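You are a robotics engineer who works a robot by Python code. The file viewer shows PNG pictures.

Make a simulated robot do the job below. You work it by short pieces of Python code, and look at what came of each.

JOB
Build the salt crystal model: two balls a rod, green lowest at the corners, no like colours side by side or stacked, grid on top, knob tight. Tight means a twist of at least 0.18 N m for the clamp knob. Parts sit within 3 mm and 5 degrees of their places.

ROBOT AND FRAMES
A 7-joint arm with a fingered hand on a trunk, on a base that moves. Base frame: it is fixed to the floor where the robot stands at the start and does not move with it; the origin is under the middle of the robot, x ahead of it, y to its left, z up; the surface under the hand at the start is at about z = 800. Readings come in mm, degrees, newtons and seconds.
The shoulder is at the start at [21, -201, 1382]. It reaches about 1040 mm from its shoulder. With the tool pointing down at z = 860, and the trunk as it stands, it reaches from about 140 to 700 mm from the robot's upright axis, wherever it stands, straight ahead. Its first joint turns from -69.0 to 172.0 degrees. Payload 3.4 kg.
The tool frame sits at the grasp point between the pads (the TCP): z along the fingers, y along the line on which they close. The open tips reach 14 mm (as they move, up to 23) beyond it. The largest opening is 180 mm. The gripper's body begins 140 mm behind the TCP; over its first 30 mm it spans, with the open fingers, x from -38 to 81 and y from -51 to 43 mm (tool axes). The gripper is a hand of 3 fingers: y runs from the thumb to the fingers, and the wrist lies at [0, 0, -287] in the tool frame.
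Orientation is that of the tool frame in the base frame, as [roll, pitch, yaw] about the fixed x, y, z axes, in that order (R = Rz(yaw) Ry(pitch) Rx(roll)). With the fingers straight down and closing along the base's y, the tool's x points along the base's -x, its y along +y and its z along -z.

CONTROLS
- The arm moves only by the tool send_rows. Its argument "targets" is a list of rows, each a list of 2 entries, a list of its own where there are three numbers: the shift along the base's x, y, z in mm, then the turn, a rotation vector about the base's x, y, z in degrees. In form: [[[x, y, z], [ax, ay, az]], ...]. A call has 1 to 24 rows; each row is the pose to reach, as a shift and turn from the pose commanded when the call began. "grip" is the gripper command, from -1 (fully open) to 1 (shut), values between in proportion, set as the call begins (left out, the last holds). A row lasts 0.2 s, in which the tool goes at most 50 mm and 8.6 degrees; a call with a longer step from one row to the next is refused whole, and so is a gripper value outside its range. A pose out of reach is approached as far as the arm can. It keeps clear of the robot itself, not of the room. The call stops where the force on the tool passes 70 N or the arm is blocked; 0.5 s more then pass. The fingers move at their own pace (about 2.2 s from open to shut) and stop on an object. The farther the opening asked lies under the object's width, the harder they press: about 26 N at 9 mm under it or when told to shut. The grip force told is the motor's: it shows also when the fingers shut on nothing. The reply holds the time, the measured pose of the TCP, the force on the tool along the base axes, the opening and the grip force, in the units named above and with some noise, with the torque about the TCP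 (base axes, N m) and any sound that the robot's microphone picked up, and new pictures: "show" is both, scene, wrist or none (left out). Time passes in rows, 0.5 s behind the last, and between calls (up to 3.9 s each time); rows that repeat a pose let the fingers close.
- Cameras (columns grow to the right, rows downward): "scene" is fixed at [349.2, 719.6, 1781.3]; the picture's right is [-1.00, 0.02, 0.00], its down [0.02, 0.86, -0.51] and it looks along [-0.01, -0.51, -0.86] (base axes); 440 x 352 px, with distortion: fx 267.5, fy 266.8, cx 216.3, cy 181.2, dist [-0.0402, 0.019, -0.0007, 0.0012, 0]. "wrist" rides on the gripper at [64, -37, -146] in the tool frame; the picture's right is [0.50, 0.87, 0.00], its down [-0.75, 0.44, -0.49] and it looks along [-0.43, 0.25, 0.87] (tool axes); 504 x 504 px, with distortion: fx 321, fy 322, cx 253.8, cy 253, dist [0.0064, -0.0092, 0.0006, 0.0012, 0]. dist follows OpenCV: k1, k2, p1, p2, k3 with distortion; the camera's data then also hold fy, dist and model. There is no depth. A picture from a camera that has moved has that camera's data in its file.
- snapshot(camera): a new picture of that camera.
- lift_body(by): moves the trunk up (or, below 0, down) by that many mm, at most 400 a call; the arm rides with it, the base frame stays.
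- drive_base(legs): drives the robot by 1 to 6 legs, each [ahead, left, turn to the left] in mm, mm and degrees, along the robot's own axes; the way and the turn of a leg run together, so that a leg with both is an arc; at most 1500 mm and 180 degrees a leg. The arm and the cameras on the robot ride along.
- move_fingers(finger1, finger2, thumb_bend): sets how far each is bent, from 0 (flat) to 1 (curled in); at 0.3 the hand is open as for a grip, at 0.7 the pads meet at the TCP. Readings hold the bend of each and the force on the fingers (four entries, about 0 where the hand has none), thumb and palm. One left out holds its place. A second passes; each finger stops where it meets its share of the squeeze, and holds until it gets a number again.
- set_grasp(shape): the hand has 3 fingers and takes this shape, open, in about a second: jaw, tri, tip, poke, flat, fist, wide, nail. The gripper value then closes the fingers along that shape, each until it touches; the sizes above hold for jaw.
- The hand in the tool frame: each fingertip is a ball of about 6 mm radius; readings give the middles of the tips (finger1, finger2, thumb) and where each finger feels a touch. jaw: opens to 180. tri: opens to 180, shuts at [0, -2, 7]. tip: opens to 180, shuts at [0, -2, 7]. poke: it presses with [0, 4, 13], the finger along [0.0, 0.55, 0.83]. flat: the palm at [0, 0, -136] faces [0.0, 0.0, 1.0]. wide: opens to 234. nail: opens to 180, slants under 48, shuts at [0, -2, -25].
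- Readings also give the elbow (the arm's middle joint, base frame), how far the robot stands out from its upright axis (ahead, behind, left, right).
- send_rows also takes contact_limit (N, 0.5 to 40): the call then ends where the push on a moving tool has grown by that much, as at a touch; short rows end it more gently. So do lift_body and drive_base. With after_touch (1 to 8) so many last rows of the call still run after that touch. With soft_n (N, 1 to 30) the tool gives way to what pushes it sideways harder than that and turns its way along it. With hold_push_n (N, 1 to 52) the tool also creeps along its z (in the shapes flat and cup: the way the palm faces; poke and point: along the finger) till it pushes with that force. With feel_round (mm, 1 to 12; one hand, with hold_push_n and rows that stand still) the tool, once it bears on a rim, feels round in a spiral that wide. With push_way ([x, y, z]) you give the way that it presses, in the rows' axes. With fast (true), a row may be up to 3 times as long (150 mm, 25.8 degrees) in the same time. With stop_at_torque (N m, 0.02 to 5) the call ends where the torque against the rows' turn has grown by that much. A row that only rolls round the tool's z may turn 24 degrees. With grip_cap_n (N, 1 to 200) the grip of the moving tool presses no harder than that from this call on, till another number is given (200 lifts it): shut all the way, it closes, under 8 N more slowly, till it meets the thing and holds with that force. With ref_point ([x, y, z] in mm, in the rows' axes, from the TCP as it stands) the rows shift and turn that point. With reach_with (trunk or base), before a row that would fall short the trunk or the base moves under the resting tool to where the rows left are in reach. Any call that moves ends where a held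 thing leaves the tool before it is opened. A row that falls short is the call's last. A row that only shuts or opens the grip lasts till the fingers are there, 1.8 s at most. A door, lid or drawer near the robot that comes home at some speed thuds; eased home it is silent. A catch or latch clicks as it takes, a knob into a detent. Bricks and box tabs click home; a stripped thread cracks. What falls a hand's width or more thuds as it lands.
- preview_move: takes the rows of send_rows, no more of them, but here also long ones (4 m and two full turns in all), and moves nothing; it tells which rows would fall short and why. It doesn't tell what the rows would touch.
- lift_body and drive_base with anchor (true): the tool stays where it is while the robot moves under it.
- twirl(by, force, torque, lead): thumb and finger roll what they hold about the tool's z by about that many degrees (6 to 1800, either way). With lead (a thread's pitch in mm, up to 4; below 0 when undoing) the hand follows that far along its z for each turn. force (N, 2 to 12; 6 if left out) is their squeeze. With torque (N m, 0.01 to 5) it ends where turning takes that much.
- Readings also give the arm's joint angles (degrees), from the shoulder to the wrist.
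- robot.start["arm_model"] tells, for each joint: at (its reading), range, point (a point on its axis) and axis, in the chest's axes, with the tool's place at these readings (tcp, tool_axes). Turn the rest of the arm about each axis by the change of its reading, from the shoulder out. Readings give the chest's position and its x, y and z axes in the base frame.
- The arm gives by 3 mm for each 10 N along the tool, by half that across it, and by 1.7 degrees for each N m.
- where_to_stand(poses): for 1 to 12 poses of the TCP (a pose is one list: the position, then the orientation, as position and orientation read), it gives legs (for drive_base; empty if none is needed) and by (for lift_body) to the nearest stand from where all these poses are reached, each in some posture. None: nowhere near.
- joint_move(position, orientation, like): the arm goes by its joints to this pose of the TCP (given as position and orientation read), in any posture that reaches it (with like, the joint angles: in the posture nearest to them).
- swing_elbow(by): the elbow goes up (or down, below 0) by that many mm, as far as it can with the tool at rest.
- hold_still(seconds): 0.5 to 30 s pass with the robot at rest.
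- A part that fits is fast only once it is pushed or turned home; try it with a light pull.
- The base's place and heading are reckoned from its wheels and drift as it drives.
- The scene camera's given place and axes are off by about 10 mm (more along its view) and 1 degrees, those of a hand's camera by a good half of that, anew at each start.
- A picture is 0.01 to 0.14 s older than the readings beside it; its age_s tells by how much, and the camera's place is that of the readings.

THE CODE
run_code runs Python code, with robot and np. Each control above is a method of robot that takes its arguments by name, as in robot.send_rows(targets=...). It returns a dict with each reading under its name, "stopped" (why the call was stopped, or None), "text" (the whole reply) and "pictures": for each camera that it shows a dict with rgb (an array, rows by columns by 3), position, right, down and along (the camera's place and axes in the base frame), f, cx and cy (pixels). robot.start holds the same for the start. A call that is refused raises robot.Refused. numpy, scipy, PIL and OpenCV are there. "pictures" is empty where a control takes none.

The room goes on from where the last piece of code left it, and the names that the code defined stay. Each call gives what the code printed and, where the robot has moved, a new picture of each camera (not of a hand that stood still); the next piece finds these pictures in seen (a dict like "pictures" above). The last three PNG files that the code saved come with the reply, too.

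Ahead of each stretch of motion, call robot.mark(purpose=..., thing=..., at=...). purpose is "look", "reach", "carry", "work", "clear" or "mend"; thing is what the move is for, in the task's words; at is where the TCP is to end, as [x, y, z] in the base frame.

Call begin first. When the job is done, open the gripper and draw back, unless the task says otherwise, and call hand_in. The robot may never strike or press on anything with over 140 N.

Request:
begin()

```text
The code runs in /workdir/runs/start0.
t: 0.0
position: [474.9, -375.1, 1059.5]
orientation: [179.9, -0.1, -180.0]
contact_force: [0.0, -0.2, 0.4]
wrist_torque: [0.03, -0.02, 0.0]
opening: 179.8
finger_force: 0.0
shape: jaw
bend: [0.3, 0.3, 0.3]
finger forces: [0.0, 0.0, 0.0, 0.1, 0.1, 0.0]
fingertips: [[83.1, 48.3, 6.5], [-83.2, 47.8, 6.5], [0.2, -96.2, 7.4]]
joint angles: [55.3, 70.2, -54.4, 120.5, 81.3, -97.8, -43.9]
elbow: [161.3, -552.1, 1310.0]
trunk travel left (down, up): [-488.0, 55.0]
robot x, y, heading: [-2.4, -0.6, -0.0]
stands out: [568.0, 256.0, 239.0, 642.0]
chest position: [3.0, -7.9, 1381.6]
chest axes: [[1.0, 0.0, -0.0038], [0.0, 1.0, 0.0055], [0.0038, -0.0055, 1.0]]
at 0 s; pictures: scene, wrist
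```

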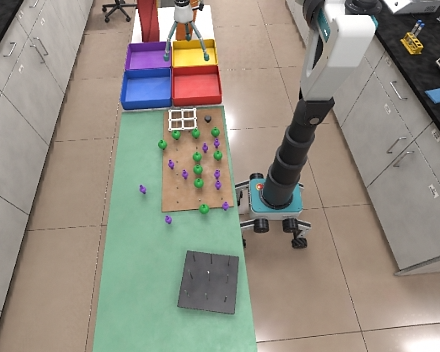

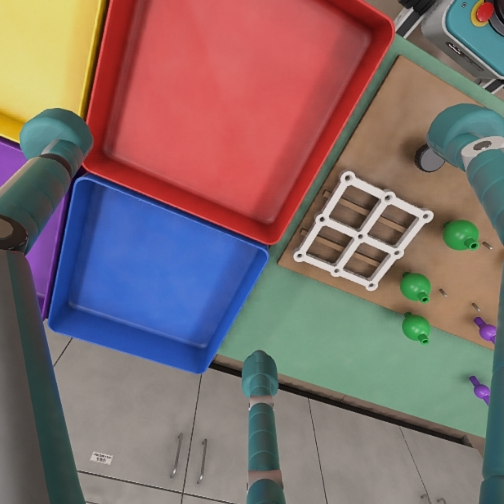

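```python
import cv2, os
from PIL import Image
print(robot.start.keys())
print(robot.start['arm_model'])
for k,v in robot.start['pictures'].items():
    print(k,{a:b for a,b in v.items() if a!='rgb'})
S0=robot.start['pictures']['scene'];W0=robot.start['pictures']['wrist']
def crop(img,box,s,name):
    x0,y0,x1,y1=box
    im=cv2.resize(np.ascontiguousarray(img[y0:y1,x0:x1]),None,fx=s,fy=s,interpolation=cv2.INTER_CUBIC)
    Image.fromarray(im).save(name); return im
crop(S0['rgb'],(125,95,255,235),7,'a.png')
crop(S0['rgb'],(165,235,255,325),10,'b.png')
crop(W0['rgb'],(270,110,504,420),3.5,'c.png')
print(os.getcwd())
```

```text
dict_keys(['stopped', 'text', 't', 'position', 'orientation', 'contact_force', 'wrist_torque', 'opening', 'finger_force', 'shape', 'bend', 'finger forces', 'fingertips', 'joint angles', 'elbow', 'trunk travel left (down, up)', 'robot x, y, heading', 'stands out', 'chest position', 'chest axes', 'pictures', 'arm_model'])
{'at': [55.27, 70.24, -54.43, 120.47, 81.28, -97.77, -43.95], 'range': [[-66.0, 170.0], [-23.0, 147.0], [-147.0, 147.0], [2.0, 144.0], [-164.0, 164.0], [-115.0, 115.0], [-172.0, 172.0]], 'point': [[17.1, -118.4, 1.3], [17.1, -193.3, 1.7], [49.2, -302.1, -19.9], [155.0, -547.1, -68.9], [256.4, -487.4, -58.4], [470.0, -360.7, -26.0], [470.3, -361.3, -81.0]], 'axis': [[0.0, -1.0, 0.0055], [-0.5681, -0.0045, -0.823], [0.2782, -0.9422, -0.1869], [0.0115, -0.1912, 0.9815], [0.6867, 0.715, 0.1313], [0.7202, -0.6937, 0.0108], [0.005, -0.0104, -0.9999]], 'slides': [False, False, False, False, False, False, False], 'tcp': [471.5, -363.7, -313.2], 'tool_axes': [[-1.0, -0.0004, -0.005], [-0.0004, 0.9999, -0.0104], [0.005, -0.0104, -0.9999]]}
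scene {'position': array([ 349.2,  719.6, 1781.3]), 'right': array([-0.9998,  0.021 ,  0.    ]), 'down': array([ 0.0182,  0.8629, -0.5051]), 'along': array([-0.0106, -0.505 , -0.8631]), 'f': 267.5, 'cx': 216.3, 'cy': 181.2, 'fy': 266.8, 'dist': array([-0.0402,  0.019 , -0.0007,  0.0012,  0.    ]), 'model': 'radial', 'age_s': 0.077}
wrist {'position': array([ 411.9, -412.4, 1206.2]), 'right': array([-0.5009,  0.8655,  0.0022]), 'down': array([0.7543, 0.4353, 0.4916]), 'along': array([ 0.4245,  0.2478, -0.8709]), 'f': 321.0, 'cx': 253.8, 'cy': 253.0, 'fy': 322.0, 'dist': array([ 0.0064, -0.0092,  0.0006,  0.0012,  0.    ]), 'model': 'radial', 'age_s': 0.018}
/workdir/runs/start0
at 0 s; pictures: a.png, b.png, c.png
```

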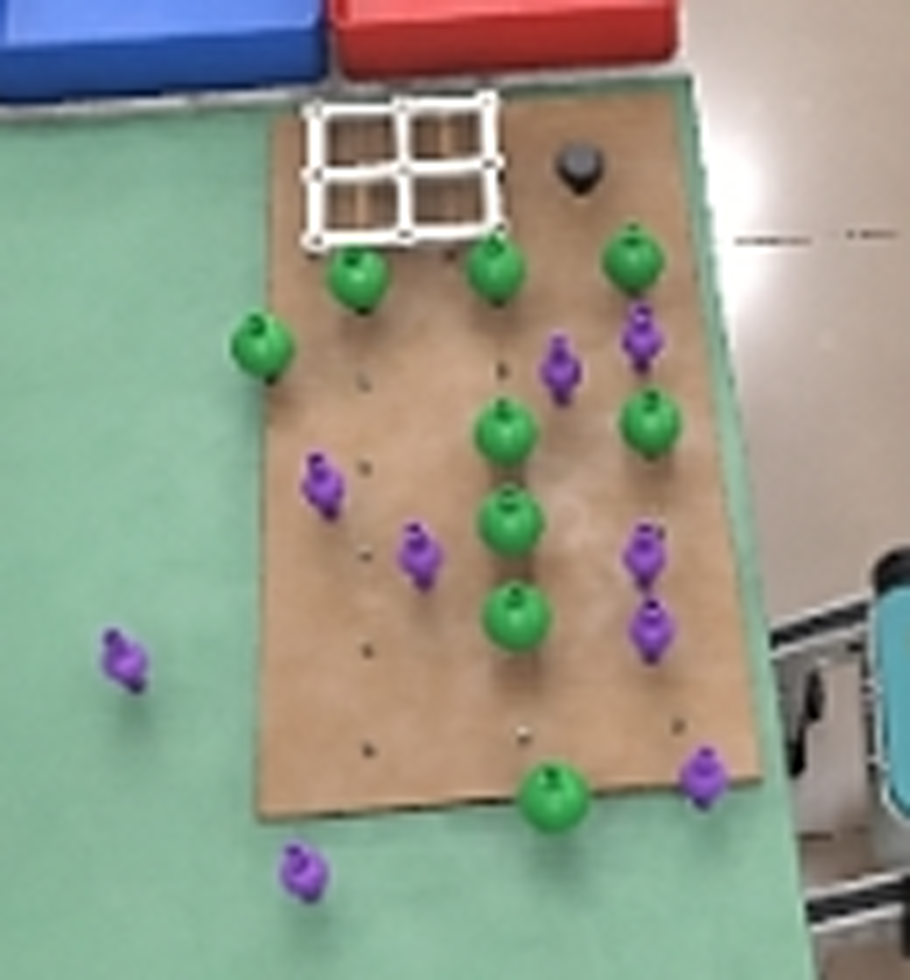

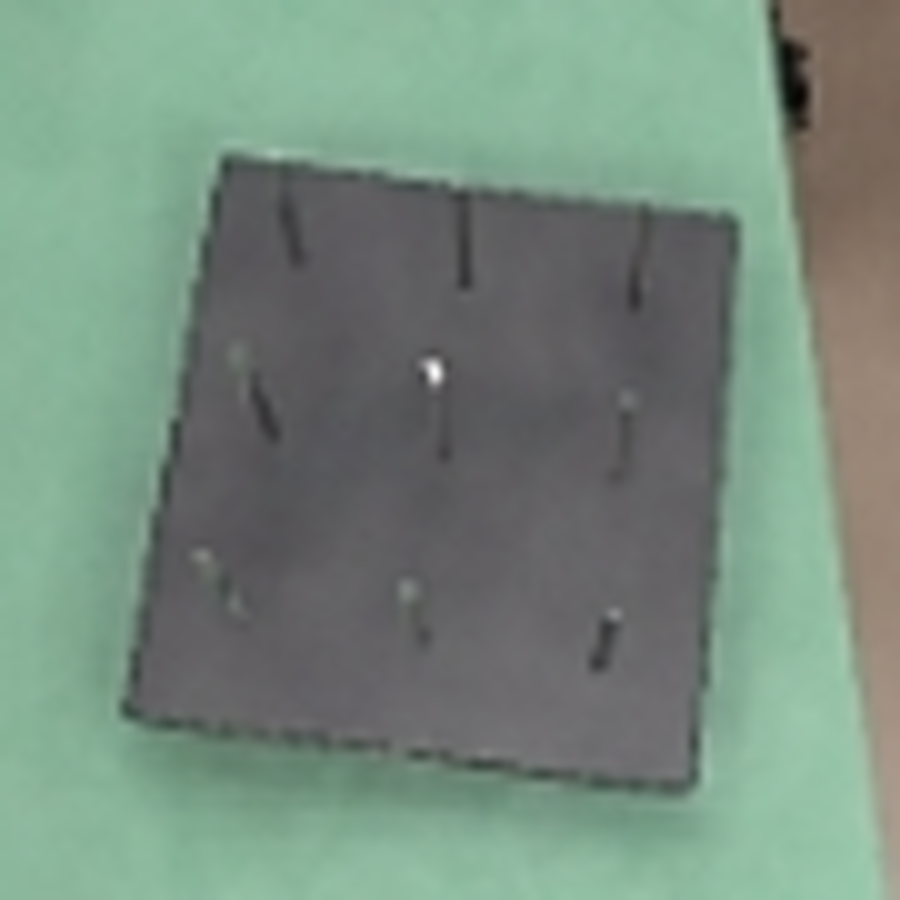

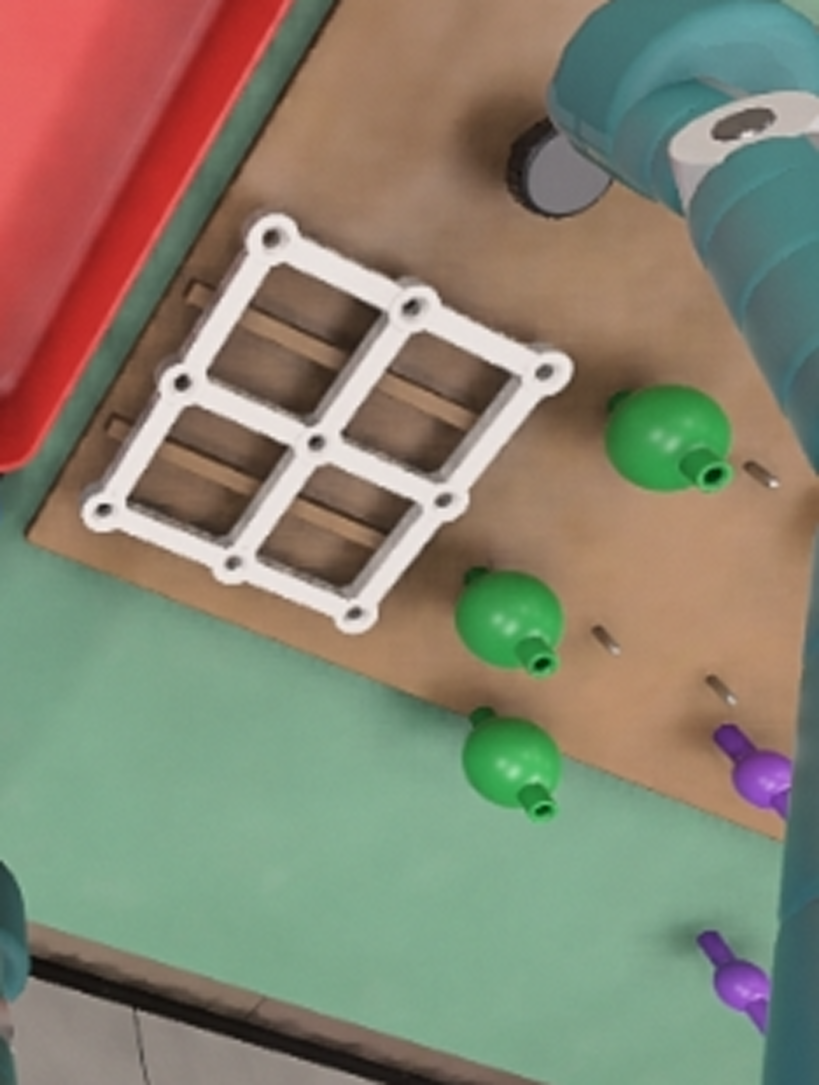

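```python
from scipy.spatial.transform import Rotation as Rot
def K(c): return np.array([[c['f'],0,c['cx']],[0,c.get('fy',c['f']),c['cy']],[0,0,1.]])
def Rc(c): return np.array([c['right'],c['down'],c['along']]).T
def ray(c,uv):
    p=cv2.undistortPoints(np.array(uv,float).reshape(-1,1,2),K(c),np.array(c['dist'],float)).reshape(-1,2)
    d=np.c_[p,np.ones(len(p))]@Rc(c).T
    return d/np.linalg.norm(d,axis=1,keepdims=True)
def onz(c,uv,z):
    d=ray(c,uv);t=(z-c['position'][2])/d[:,2]
    return c['position']+d*t[:,None]
def proj(c,P):
    P=np.array(P,float).reshape(-1,3)
    q=(P-c['position'])@Rc(c)
    return cv2.projectPoints(q,np.zeros(3),np.zeros(3),K(c),np.array(c['dist'],float))[0].reshape(-1,2)
def avg(cam,n=8):
    L=[robot.snapshot(camera=cam) for i in range(n)]
    P=[l['pictures'][cam] for l in L]
    c=dict(P[-1]);c['rgb']=np.mean([p['rgb'].astype(float) for p in P],0).round().astype(np.uint8)
    for k in ['position','right','down','along']: c[k]=np.mean([p[k] for p in P],0)
    c['r']=L[-1]
    return c
r=robot.snapshot(camera='scene');print(r['text'],r.keys())
S1=avg('scene',10);W1=avg('wrist',6)
np.set_printoptions(precision=1,suppress=True,linewidth=150)
def uc(p,box,s): return (np.array(p,float)+.5)/s-.5+np.array(box[:2])
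G=[(358,278),(495,270),(633,260),(262,345),(505,432),(650,423),(510,522),(517,617),(553,797)]
Pp=[(641,338),(560,370),(323,487),(420,556),(645,555),(652,630),(124,660),(703,778),(303,873)]
print(onz(S1,uc(G,(125,95),7),830));print(onz(S1,uc(Pp,(125,95),7),830))
print(onz(S1,uc([(298,265),(465,288),(635,310),(275,440),(445,462),(618,482),(240,615),(425,645),(598,668)],(165,235),10),815))
print(onz(S1,uc([(222,157),(740,215),(695,790),(123,712)],(165,235),10),815))
gw=uc([(272,237),(413,305),(545,372),(182,382),(316,441),(445,499),(103,509),(233,562),(355,613)],(270,110),3.5)
print(onz(W1,gw,830))
print(onz(W1,uc([(667,437),(509,619),(511,761),(763,779),(741,986)],(270,110),3.5),830))
crop(S1['rgb'],(125,95,255,235),7,'a.png')
crop(S1['rgb'],(165,235,255,325),10,'b.png')
crop(S1['rgb'],(0,0,440,352),2.5,'c.png')
```

```text
taken dict_keys(['stopped', 'text', 'taken', 'pictures'])
[[ 519.1  -91.8  830. ]
 [ 429.1  -96.5  830. ]
 [ 338.  -103.1  830. ]
 [ 577.8  -37.3  830. ]
 [ 420.3   35.   830. ]
 [ 329.8   30.   830. ]
 [ 416.2  102.   830. ]
 [ 411.1  168.7  830. ]
 [ 389.6  285.   830. ]]
[[334.  -37.5 830. ]
 [386.1 -12.8 830. ]
 [531.2  74.  830. ]
 [469.7 125.2 830. ]
 [335.  127.3 830. ]
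 [332.1 179.1 830. ]
 [639.3 192.9 830. ]
 [305.9 275.1 830. ]
 [525.8 327.8 830. ]]
[[422.9 484.2 815. ]
 [363.3 493.5 815. ]
 [303.1 502.4 815. ]
 [429.8 544.5 815. ]
 [370.9 552.9 815. ]
 [311.5 560.7 815. ]
 [440.4 601.2 815. ]
 [378.1 611.8 815. ]
 [320.5 620.1 815. ]]
[[451.3 444.5 815. ]
 [263.8 469.4 815. ]
 [290.2 657.9 815. ]
 [478.3 630.8 815. ]]
[[ 450.7 -260.7  830. ]
 [ 445.2 -203.   830. ]
 [ 440.6 -144.8  830. ]
 [ 509.2 -255.7  830. ]
 [ 503.6 -198.4  830. ]
 [ 498.3 -139.8  830. ]
 [ 567.5 -250.8  830. ]
 [ 561.8 -192.7  830. ]
 [ 556.7 -134.9  830. ]]
[[437.1 -86.6 830. ]
 [527.6 -78.7 830. ]
 [583.7 -23.6 830. ]
 [535.3  81.3 830. ]
 [636.7 184.7 830. ]]
at 0 s; pictures: a.png, b.png, c.png
```

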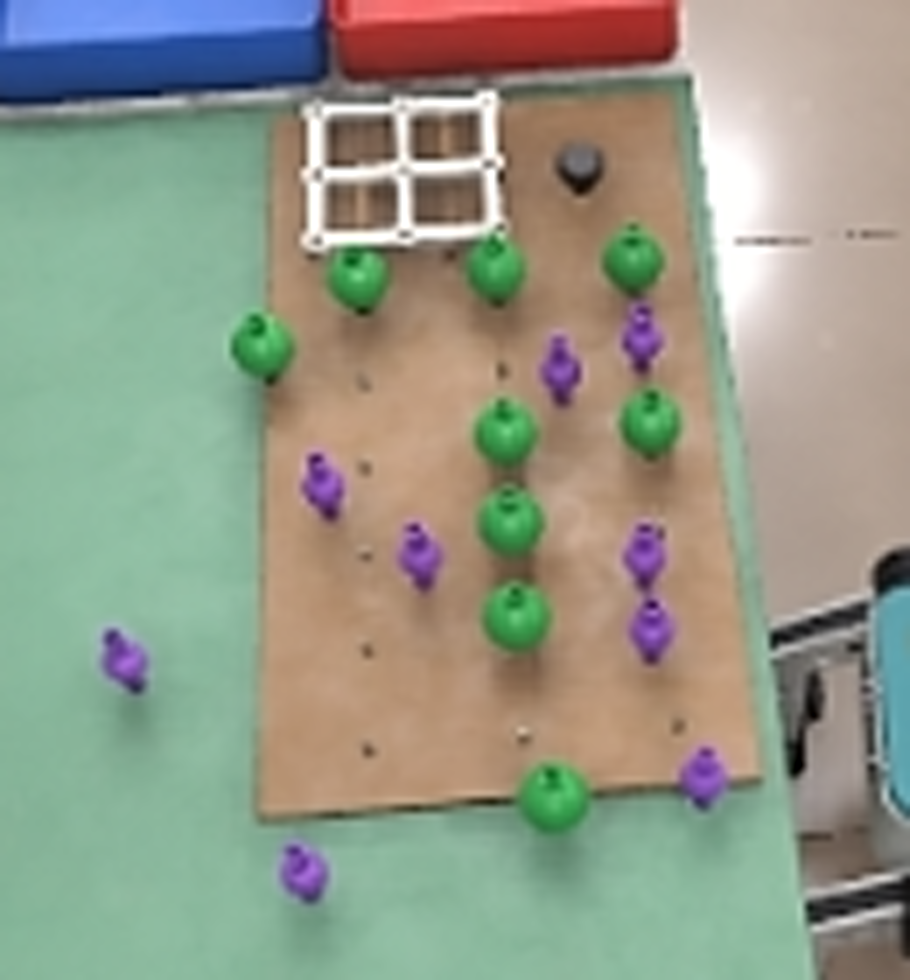

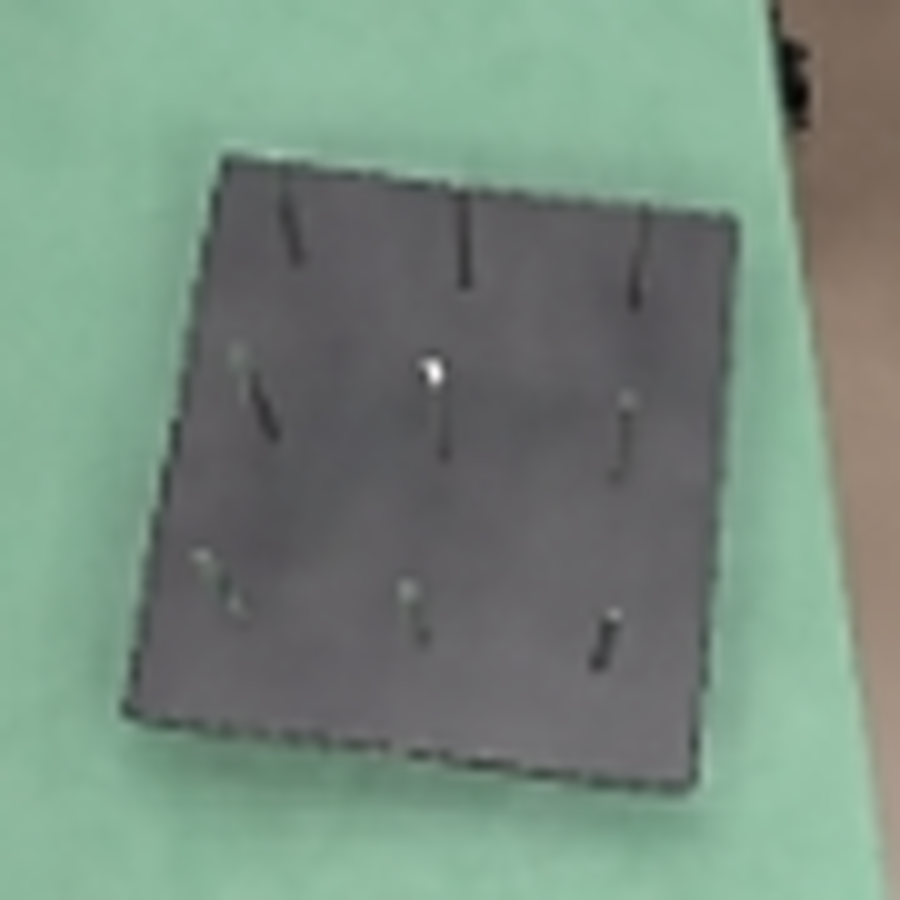

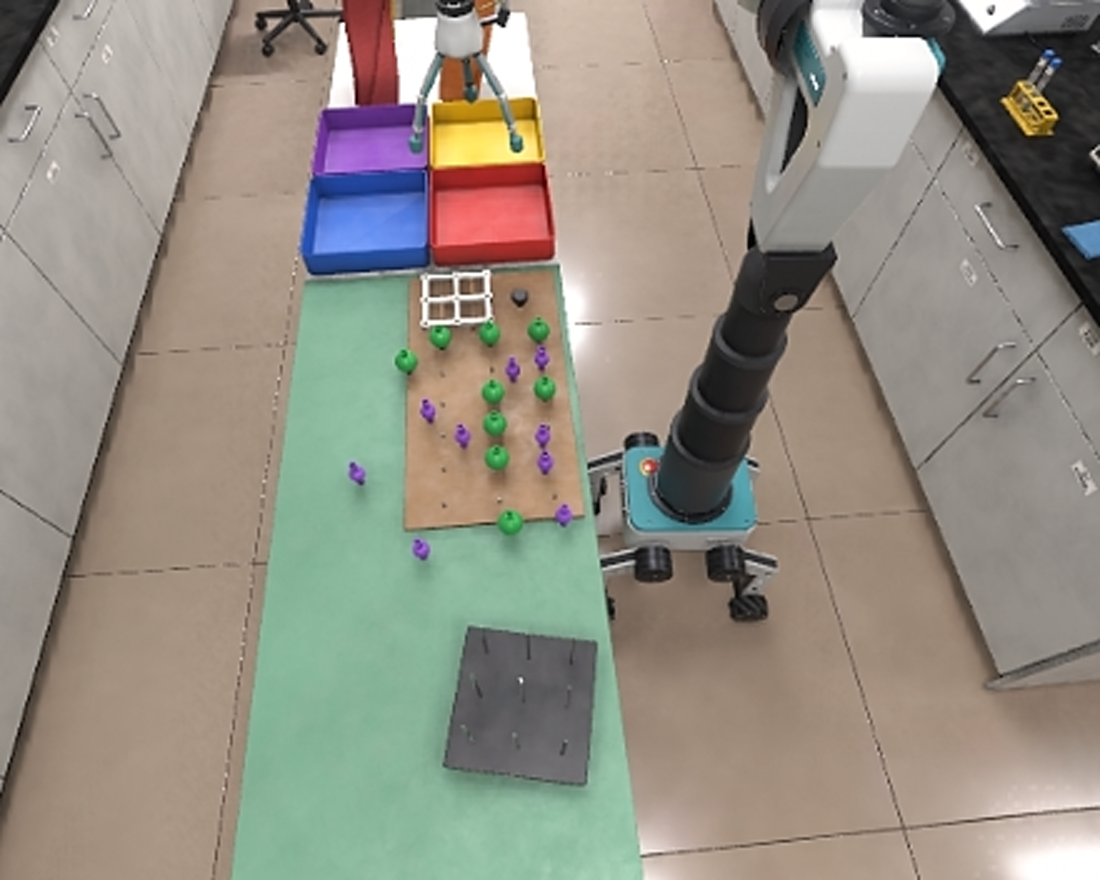

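```python
print(onz(S1,uc([(560,265),(600,550),(640,878),(305,281),(235,878)],(0,0),2.5),800))
print('floor',onz(S1,uc([(748,607),(610,607)],(0,0),2.5),40))
print('knob',onz(S1,uc([(580,160)],(125,95),7),835),onz(W1,uc([(562,172)],(270,110),3.5),835))
for yaw in [180,-150,150,120,-120]:
    poses=[[x,y,z,180,0,yaw] for x,y,z in [(639,193,830),(306,275,830),(338,-103,830),(578,-37,830),(503,-198,825),(370,-195,830),(440,601,1000),(320,620,1000),(303,502,840),(440,601,840),(332,179,960)]]
    try:
        r=robot.where_to_stand(poses=poses);print(yaw,r['text'])
    except Exception as e: print(e)
crop(S1['rgb'],(150,0,225,70),12,'a.png')
crop(W1['rgb'],(200,330,330,504),5,'b.png')
crop(W1['rgb'],(0,0,504,504),2,'c.png')
```

```text
[[ 290.  -301.8  800. ]
 [ 249.1  322.8  800. ]
 [ 227.3  765.3  800. ]
 [ 807.  -270.1  800. ]
 [ 736.1  757.2  800. ]]
floor [[-213.4  188.    40. ]
 [ 155.4  179.1   40. ]]
knob [[ 372.6 -188.7  835. ]] [[ 386.1 -194.5  835. ]]
180 legs: [[0.0, 300.0, 0.0]]
by: -300.0
-150 legs: [[0.0, 300.0, 0.0]]
by: -200.0
150 legs: [[0.0, 300.0, 0.0]]
by: -200.0
120 legs: [[0.0, 300.0, 0.0]]
by: -200.0
-120 legs: [[0.0, 300.0, 0.0]]
by: -200.0
at 0 s; pictures: scene, wrist, a.png, b.png, c.png
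```

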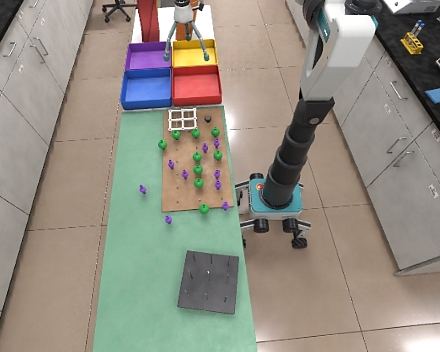

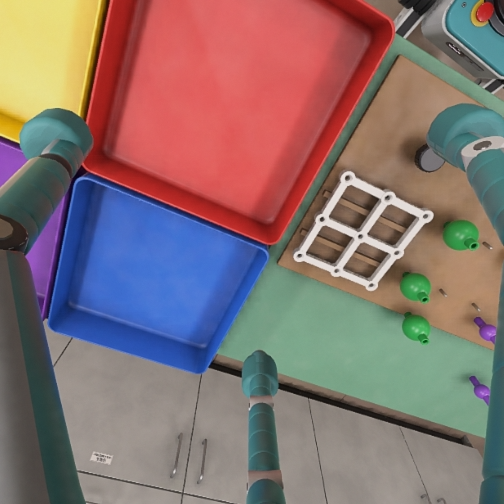

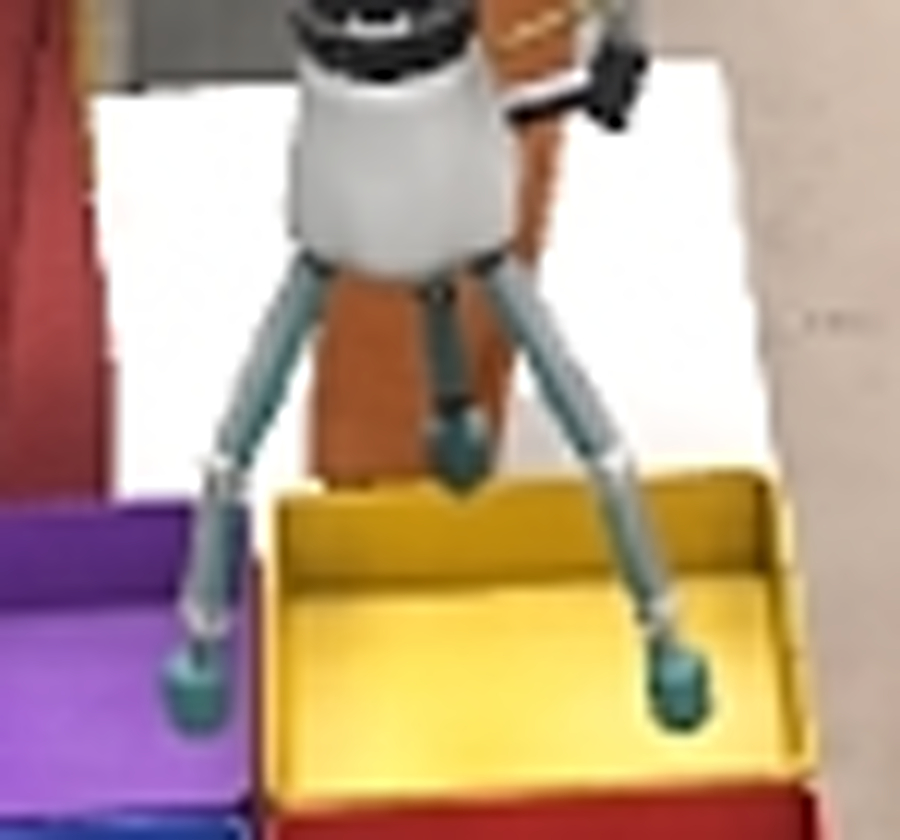

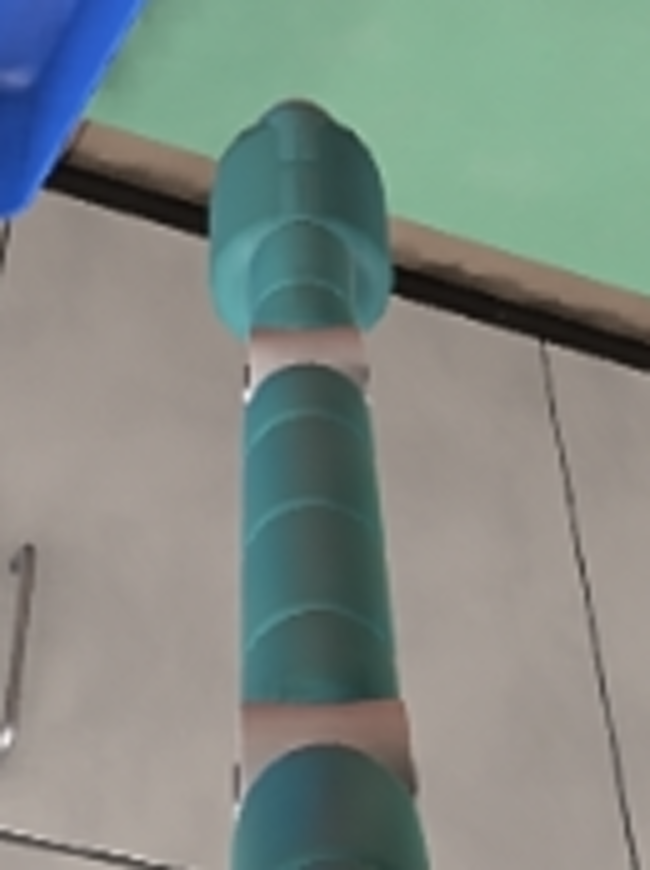

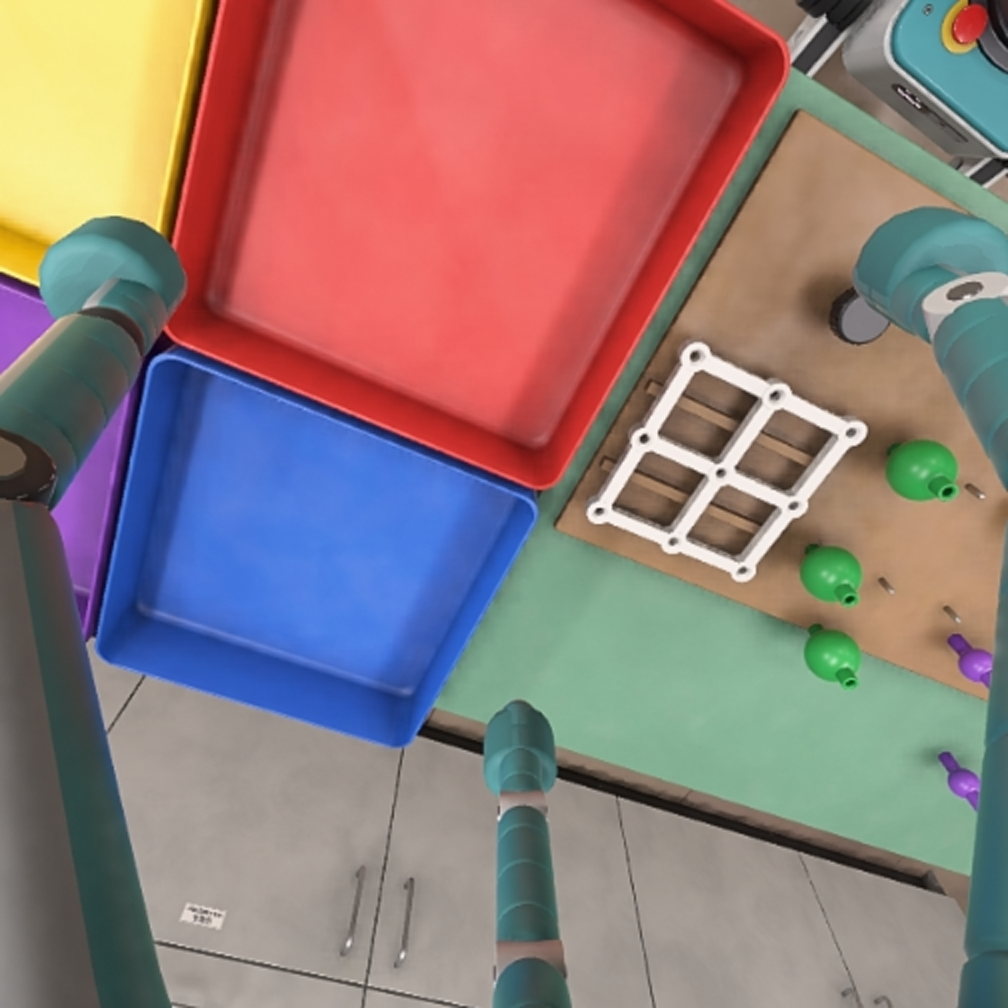

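```python
from scipy.optimize import least_squares
AM=robot.start['arm_model']
q0=np.array(AM['at']);PT=np.array(AM['point']);AX=np.array(AM['axis']);AX=AX/np.linalg.norm(AX,axis=1,keepdims=True);RG=np.array(AM['range'])
T0=np.array(AM['tcp']);R0=np.array(AM['tool_axes']).T
def fk(q):
    R=np.eye(3);t=np.zeros(3);el=None
    for i in range(7):
        Ri=Rot.from_rotvec(AX[i]*np.radians(q[i]-q0[i])).as_matrix()
        if i==3: el=R@PT[3]+t
        t=t+R@(PT[i]-Ri@PT[i]);R=R@Ri
    return R@T0+t,R@R0,el
def Rd(yaw): return Rot.from_euler('xyz',[180,0,yaw],degrees=True).as_matrix()
def ik(p,R,chest,qi=q0):
    mid=RG.mean(1);hw=(RG[:,1]-RG[:,0])/2
    def f(q):
        a,b,_=fk(q)
        return np.r_[a+chest-p,300*Rot.from_matrix(b@R.T).as_rotvec(),2*((q-mid)/hw)**3]
    s=least_squares(f,np.clip(qi,RG[:,0]+1,RG[:,1]-1),bounds=(RG[:,0],RG[:,1]))
    return s.x,np.linalg.norm(s.fun[:6]),fk(s.x)[2]+chest
pts=[(639,193,830),(306,275,830),(338,-103,830),(578,-37,830),(503,-198,825),(375,-195,830),(440,601,1000),(320,620,1000),(303,502,840),(320,620,840),(440,601,840),(332,179,1000)]
for dy,dz in [(400,0),(450,0),(450,-80)]:
    print(dy,dz)
    ch=np.array([3-25,-8+dy,1381.6+dz])
    for p in pts:
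        q,e,el=ik(np.array(p),Rd(180),ch);print(p,q,round(e,1),el)
```

```text
400 0
(639, 193, 830) [ 62.8  26.7 -83.7  64.8  70.7 -74.2 -50.7] 0.0 [ 315.5   53.1 1224.2]
(306, 275, 830) [ 45.2  48.1 -93.  130.3  43.5 -82.6  -3.9] 0.0 [ 193.8  -67.4 1186.1]
(338, -103, 830) [ 18.   82.  -56.2 110.5  67.  -58.2 -57.8] 0.0 [  36.9 -179.1 1314.9]
(578, -37, 830) [ 56.9  48.6 -77.   70.2  73.9 -71.3 -68.3] 0.0 [ 232.1  -70.3 1239.5]
(503, -198, 825) [ 49.2  59.5 -68.9  64.3  78.6 -68.3 -86.8] 0.0 [ 170.4 -118.4 1249.5]
(375, -195, 830) [ 25.6  78.5 -57.   92.6  76.9 -60.2 -76.1] 0.0 [  55.7 -173.5 1299.8]
(440, 601, 1000) [ 85.3  -1.9 -99.4  93.1  84.8 -80.7   5.7] 0.0 [ 377.1  242.8 1347.2]
(320, 620, 1000) [  86.    -4.7 -101.6  108.7   82.5  -80.3   24.4] 0.0 [ 374.9  261.1 1350.9]
(303, 502, 840) [  61.    13.  -106.5  114.9   54.5  -82.6   18.3] 0.0 [ 325.2  140.8 1191.3]
(320, 620, 840) [  60.1   -4.2 -103.5   95.7   59.   -83.    15.4] 0.0 [ 322.5  257.1 1186.9]
(440, 601, 840) [ 62.8  -4.2 -98.2  79.5  64.1 -79.6  -2. ] 0.0 [ 332.6  257.6 1204.9]
(332, 179, 1000) [  33.1   59.3  -48.3  144.    66.3 -103.8  -18.4] 0.6 [ 131.8 -120.9 1214.9]
450 0
(639, 193, 830) [ 62.2  30.3 -82.2  63.9  71.4 -73.8 -55.4] 0.0 [ 305.6   80.9 1226.4]
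(306, 275, 830) [ 40.5  55.1 -87.6 131.4  43.3 -80.5 -10.4] 0.0 [ 156.5  -49.8 1198.9]
(338, -103, 830) [ 16.7  83.3 -54.1 104.3  72.3 -56.2 -66.3] 0.0 [  33.6 -130.8 1322.8]
(578, -37, 830) [ 56.6  48.9 -74.9  63.1  75.6 -71.  -76.3] 0.0 [ 231.   -21.5 1240.1]
(503, -198, 825) [ 50.9  55.8 -66.6  50.3  80.2 -69.2 -98.2] 0.0 [ 190.2  -53.9 1243.4]
(375, -195, 830) [ 26.4  77.3 -55.6  83.6  80.9 -60.8 -85.5] 0.0 [  60.5 -121.5 1294.8]
(440, 601, 1000) [  86.5    5.4 -100.7  100.9   84.5  -79.6    6.3] 0.0 [ 380.2  243.6 1354.6]
(320, 620, 1000) [  87.5    2.4 -103.2  116.7   81.7  -78.9   25.4] 0.0 [ 380.3  263.8 1360. ]
(303, 502, 840) [  59.6   20.8 -105.8  120.3   51.8  -83.2   15.9] 0.0 [ 310.7  139.9 1189.1]
(320, 620, 840) [  61.4    3.  -104.9  103.8   58.2  -82.2   16.7] 0.0 [ 330.5  258.2 1192.1]
(440, 601, 840) [ 63.7   3.4 -99.1  87.9  63.8 -79.1  -0.9] 0.0 [ 339.2  256.4 1208.1]
(332, 179, 1000) [ 65.1  75.  -84.  143.4  71.8 -84.1 -21.1] 0.0 [ 115.  -115.  1333.5]
450 -80
(639, 193, 830) [ 71.4  35.7 -87.7  74.   78.  -77.5 -50.7] 0.0 [ 309.8   49.8 1200.3]
(306, 275, 830) [ 54.8  59.  -92.3 140.9  53.3 -83.9  -5.7] 0.0 [ 179.3  -65.2 1174. ]
(338, -103, 830) [ 14.   91.7 -45.8 111.9  79.1 -60.1 -66.2] 0.0 [  19.6 -136.7 1299.7]
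(578, -37, 830) [ 65.7  55.2 -80.5  73.2  80.1 -75.9 -72. ] 0.0 [ 221.3  -49.8 1209. ]
(503, -198, 825) [ 58.7  64.2 -72.7  63.   83.5 -74.2 -92.5] 0.0 [ 166.7  -85.2 1212.3]
(375, -195, 830) [ 29.6  84.8 -53.5  91.6  84.7 -66.4 -83.8] 0.0 [  41.8 -132.5 1261.9]
(440, 601, 1000) [ 96.7   5.7 -98.8 102.7  94.9 -80.3   6. ] 0.0 [ 379.1  242.  1344.4]
(320, 620, 1000) [ 99.2   2.6 -99.1 118.6  94.  -77.7  24.8] 0.0 [ 376.8  263.3 1360.7]
(303, 502, 840) [  73.9   20.4 -107.7  128.7   63.4  -81.8   22.6] 0.0 [ 349.5  142.8 1192.1]
(320, 620, 840) [  74.8    2.7 -105.4  111.7   69.7  -80.9   22.7] 0.0 [ 365.5  260.8 1194.5]
(440, 601, 840) [  75.3    4.8 -100.9   96.    74.   -79.5    4. ] 0.0 [ 367.4  247.3 1200.4]
(332, 179, 1000) [  29.5   60.3  -25.   144.    81.8 -115.   -23.7] 8.1 [ 120.4  -79.9 1143.7]
at 0 s; pictures: none, as the robot has not moved
```

```python
robot.mark(purpose="reach",thing="the balls on the board",at=[450,45,1059])
r=robot.drive_base(legs=[[-25,420,0]])
print(r['text'])
LOG=[]
def snap(tag,cam='wrist'):
    c=robot.snapshot(camera=cam)['pictures'][cam];c=dict(c);c['tag']=tag;c['cam']=cam;c['r']={k:v for k,v in r.items() if k!='pictures'};LOG.append(c);return c
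W2=snap('drive');S2=snap('drive','scene')
crop(W2['rgb'],(0,0,504,504),2,'c.png')
```

```text
t: 2.8
position: [451.7, 43.3, 1059.8]
orientation: [179.7, -0.1, -179.9]
contact_force: [-0.4, -0.7, 1.0]
wrist_torque: [0.03, -0.03, -0.03]
opening: 179.8
finger_force: 0.0
shape: jaw
bend: [0.3, 0.3, 0.3]
finger forces: [0.0, 0.1, 0.1, 0.0, 0.0, 0.1]
fingertips: [[83.1, 48.3, 6.5], [-83.2, 47.8, 6.5], [0.2, -96.2, 7.4]]
joint angles: [55.0, 70.6, -54.4, 120.1, 81.5, -97.4, -44.6]
elbow: [135.0, -132.0, 1311.4]
trunk travel left (down, up): [-488.0, 55.0]
robot x, y, heading: [-24.3, 425.2, 0.1]
stands out: [568.0, 263.0, 259.0, 643.0]
chest position: [-21.2, 414.3, 1381.1]
chest axes: [[1.0, 0.0021, -0.0037], [-0.0021, 1.0, 0.0056], [0.0037, -0.0056, 1.0]]
at 3 s; pictures: scene, wrist, c.png
```

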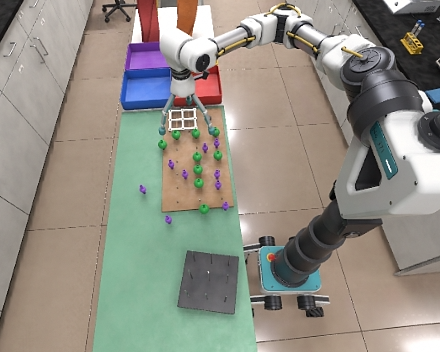

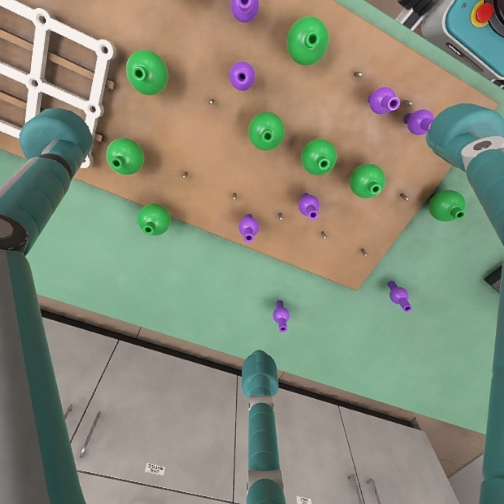

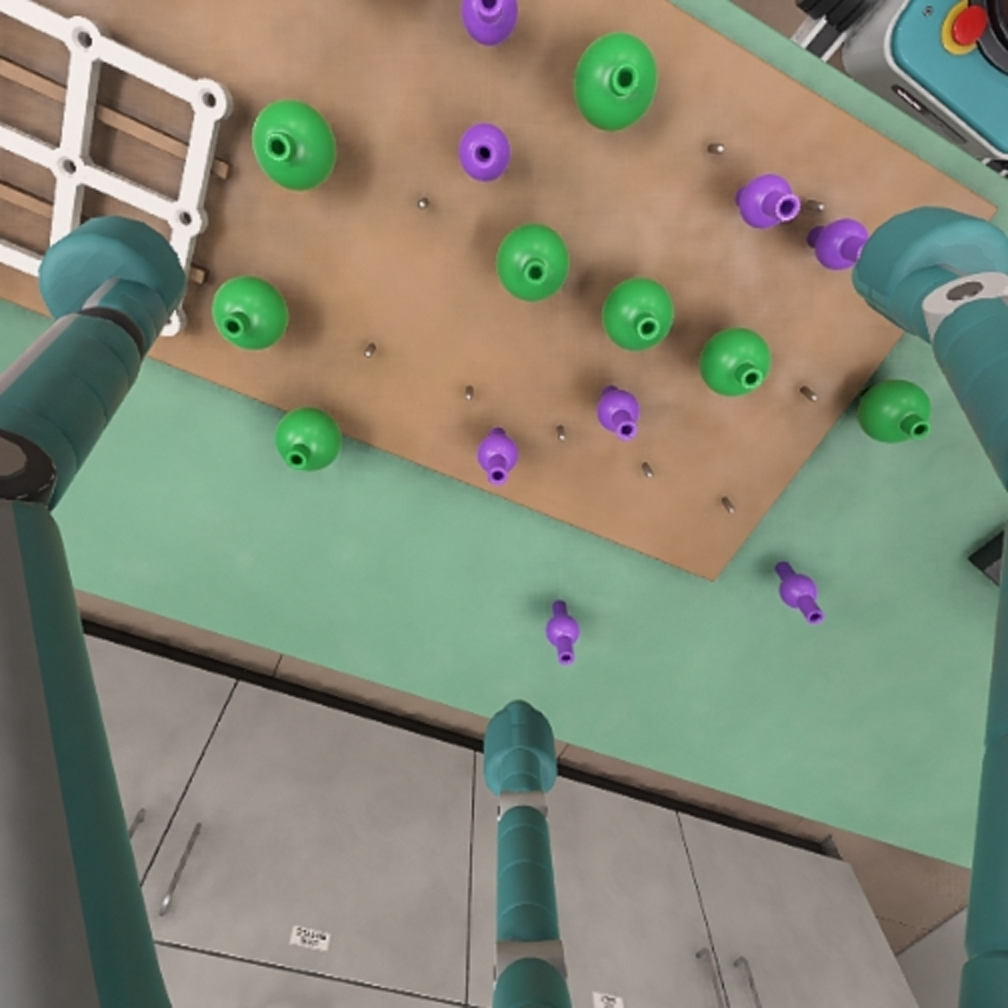

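```python
from scipy import ndimage as ndi
from scipy.ndimage import map_coordinates
def score(img,col):
    f=img.astype(float);R,G_,B=f[...,0],f[...,1],f[...,2];s=R+G_+B+30
    if col=='g': return (G_-np.maximum(R,B))/s
    return (np.minimum(B,R+40)-G_)/s
def blobs(c,col,th=None,amin=80):
    s=score(c['rgb'],col);th=th or (0.16 if col=='g' else 0.10)
    m=ndi.binary_fill_holes(s>th);L,n=ndi.label(m);out=[]
    for i in range(1,n+1):
        mm=L==i
        if mm.sum()<amin: continue
        dt=ndi.distance_transform_edt(np.pad(mm,1))[1:-1,1:-1];j=np.unravel_index(dt.argmax(),dt.shape)
        out.append((j[1],j[0],dt.max()))
    return out
def basis(d):
    a=np.cross(d,[0.3,0.9,0.1]);a/=np.linalg.norm(a);return a,np.cross(d,a)
def fit_sphere(c,uv,rpx,col,it=3,ret=False):
    # edge points along radial lines round a first guess, then a robust cone fit
    f=c['rgb'].astype(float);sc=score(c['rgb'],col)
    d=ray(c,[uv])[0];al=np.arccos(np.mean(ray(c,[(uv[0]+rpx,uv[1]),(uv[0],uv[1]+rpx),(uv[0]-rpx,uv[1]),(uv[0],uv[1]-rpx)])@d))
    th=0.16 if col=='g' else 0.10
    for k in range(it):
        a,b=basis(d);E=[];w=(5 if k==0 else 3.5)/321
        for ph in np.linspace(0,2*np.pi,120,endpoint=False):
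            t=np.linspace(al-w,al+w,41);u=np.cos(ph)*a+np.sin(ph)*b
            D=np.cos(t)[:,None]*d+np.sin(t)[:,None]*u
            p=proj(c,c['position']+200*D)
            if p.min()<1 or p.max()>502: continue
            s=map_coordinates(sc,[p[:,1],p[:,0]],order=1)
            if s[:6].mean()<th or s[-6:].mean()>th*0.9: continue
            C=np.stack([map_coordinates(f[...,j],[p[:,1],p[:,0]],order=1) for j in range(3)],1)
            ci,co=C[:8].mean(0),C[-8:].mean(0);v=ci-co
            g=np.array([1,1,1.])/3**.5; v2=v-0.8*g*(v@g)
            x=(C-co)@v2/(v@v2)
            idx=np.where((x[:-1]>=.5)&(x[1:]<.5))[0]
            if len(idx)==0: continue
            i=idx[-1];fr=(x[i]-.5)/(x[i]-x[i+1]);e=D[i]*(1-fr)+D[i+1]*fr;E.append(e/np.linalg.norm(e))
        E=np.array(E)
        if len(E)<15: return None
        def res(x):
            dd=d+x[0]*a+x[1]*b;dd/=np.linalg.norm(dd);return (np.arccos(np.clip(E@dd,-1,1))-x[2])*321
        s=least_squares(res,[0,0,al],loss='cauchy',f_scale=0.3)
        d=d+s.x[0]*a+s.x[1]*b;d/=np.linalg.norm(d);al=s.x[2]
    inl=np.abs(s.fun)<0.7
    o=dict(d=d,al=al,n=int(inl.sum()),rms=float(np.sqrt(np.mean(s.fun[inl]**2))),uv=proj(c,c['position']+200*d)[0],col=col,dc=d@Rc(c),E=E[inl])
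    return o
def allballs(c):
    out=[]
    for col in 'gp':
        for u,v,rp in blobs(c,col):
            if rp>70: continue
            o=fit_sphere(c,(u,v),rp+.5,col)
            if o and o['n']>30: out.append(o)
    return out
for c in [W1,W2]:
    for o in allballs(c):
        P=onz(c,[o['uv']],833)[0];print(o['col'],o['uv'],P,'R=%.2f'%(np.linalg.norm(P-c['position'])*np.sin(o['al'])),o['n'],round(o['rms'],2))
    print()
crop(W2['rgb'],(200,0,440,170),4.5,'a.png')
crop(W2['rgb'],(230,180,480,345),4.5,'b.png')
crop(S2['rgb'],(150,30,235,145),9,'c.png')
```

```text
g [460.2 234.9] [437.4 -88.8 833. ] R=19.32 110 0.12
g [415.  286.7] [527.  -81.2 833. ] R=19.30 109 0.14
g [415.7 327.4] [582.9 -26.1 833. ] R=19.27 103 0.16
p [  2.1 155.4] [ 626.9 -618.9  833. ] R=20.39 42 0.28
p [ 43.3 256.7] [ 740.  -548.3  833. ] R=18.70 45 0.34
p [488.7 332.7] [534.2  79.5 833. ] R=12.14 77 0.2
p [481.7 391.5] [634.9 180.9 833. ] R=11.75 100 0.19

g [307.1  41.1] [340.3  39.  833. ] R=19.63 120 0.03
g [146.8  72.7] [443.5 -86.3 833. ] R=19.71 120 0.08
g [265.9 131.3] [431.1  47.2 833. ] R=19.58 120 0.06
g [124.9 156.4] [534.7 -78.1 833. ] R=19.71 120 0.06
g [318.4 157. ] [424.9 113.5 833. ] R=19.55 120 0.07
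g [366.9 180.9] [418.8 179.6 833. ] R=19.47 119 0.1
g [446.6 205.5] [393.9 284.9 833. ] R=18.95 111 0.19
g [153.9 219.4] [591.3 -20.9 833. ] R=19.53 112 0.09
p [244.4   4.9] [346.1 -27.7 833. ] R=12.95 67 0.05
p [241.8  75.9] [397.9  -1.6 833. ] R=12.84 120 0.08
p [382.4 100.4] [343.5 137.5 833. ] R=12.84 92 0.18
p [420.4 121.9] [339.1 187.4 833. ] R=12.71 96 0.17
p [308.8 205.5] [478.6 137.6 833. ] R=12.77 99 0.17
p [248.3 227.1] [541.2  87.5 833. ] R=12.87 96 0.16
p [398.8 295.4] [526.9 329.1 833. ] R=12.23 93 0.14
p [280.9 315.4] [643.  201.5 833. ] R=12.26 94 0.17
at 3 s; pictures: a.png, b.png, c.png
```

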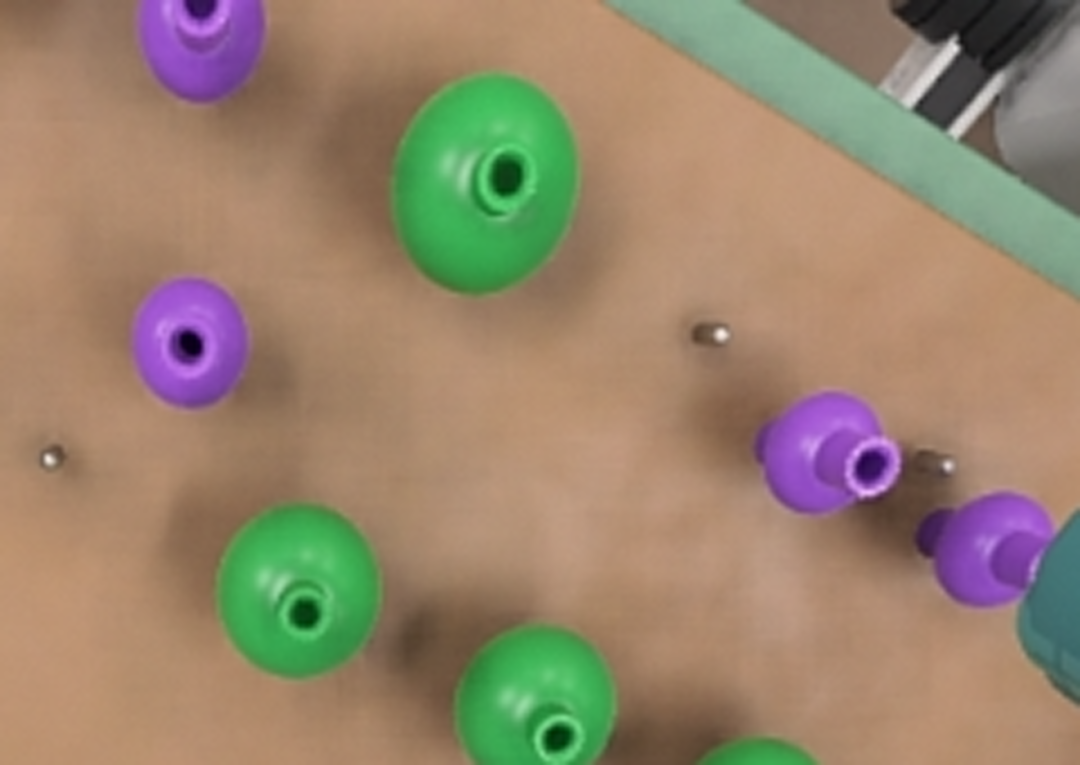

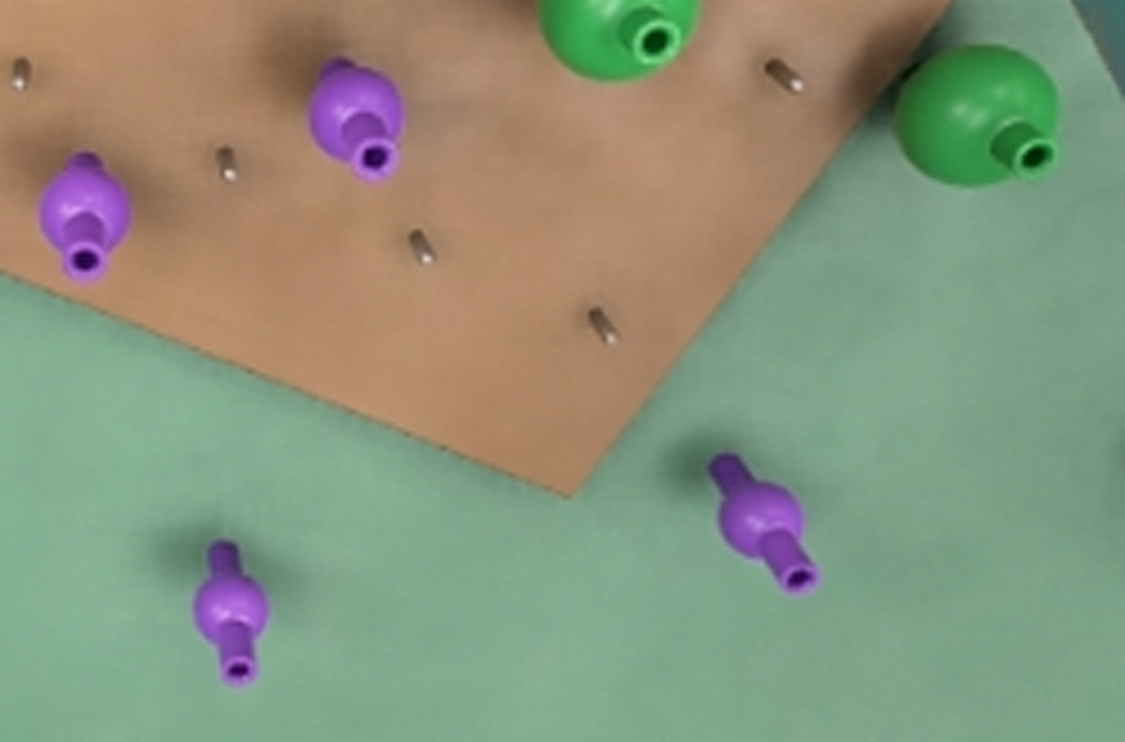

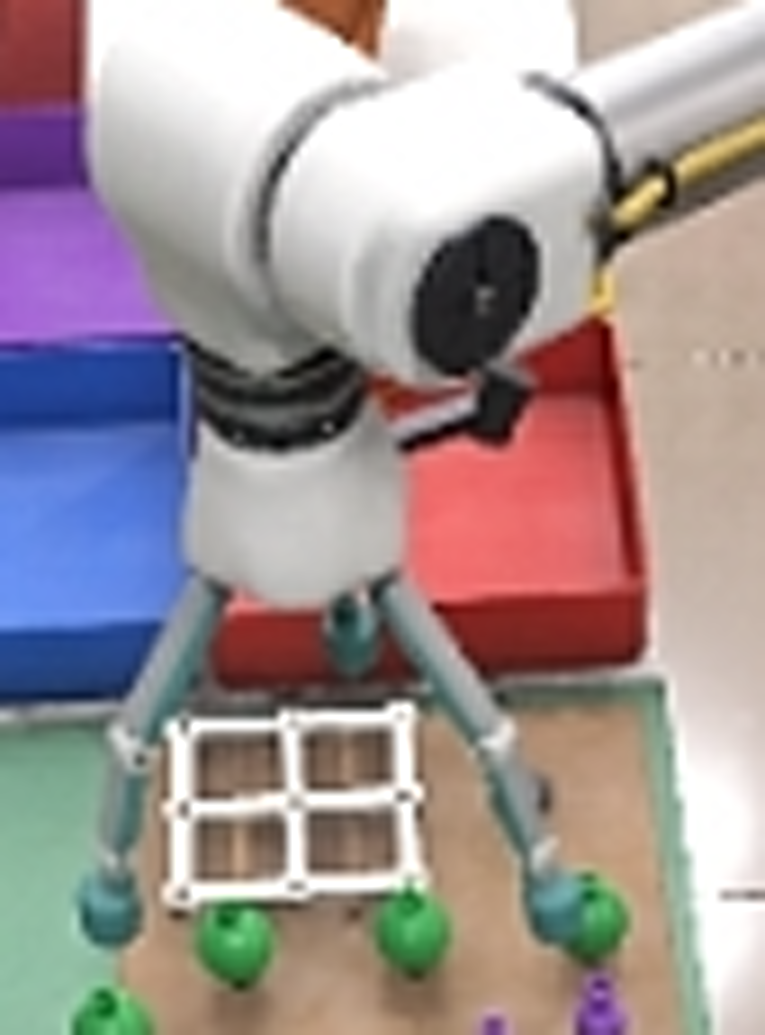

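```python
def TR(r): return np.array(r['position'],float),Rot.from_euler('xyz',r['orientation'],degrees=True).as_matrix()
def mount(c,r):
    p,R=TR(r);return R.T@(c['position']-p),R.T@Rc(c)
np.set_printoptions(precision=4)
print(mount(W2,r));print(mount(W0,robot.start))
np.set_printoptions(precision=1)
print(r['position'],r['orientation'],r['fingertips'])
p,R=TR(r);tips=np.array(r['fingertips'])@R.T+p
uv=proj(W2,tips);print(uv)
im=cv2.resize(W2['rgb'],None,fx=2,fy=2,interpolation=cv2.INTER_CUBIC)
for t,u in zip(tips,uv):
    rr=6.5/((t-W2['position'])@W2['along'])*321*2
    cv2.circle(im,(int(u[0]*2),int(u[1]*2)),int(rr),(255,0,0),1)
Image.fromarray(im).save('a.png')
```

```text
(array([  63.5216,  -37.3242, -146.2868]), array([[ 0.4996, -0.754 , -0.4266],
       [ 0.8663,  0.4352,  0.2454],
       [ 0.0005, -0.492 ,  0.8707]]))
(array([  63.2559,  -37.0441, -146.6547]), array([[ 0.5009, -0.7534, -0.426 ],
       [ 0.8655,  0.4362,  0.2463],
       [ 0.0002, -0.4922,  0.8706]]))
[451.7, 43.3, 1059.8] [179.7, -0.1, -179.9] [[83.1, 48.3, 6.5], [-83.2, 47.8, 6.5], [0.2, -96.2, 7.4]]
[[439.5 136.4]
 [254.6 360.9]
 [ 73.1 135.5]]
at 3 s; pictures: a.png
```

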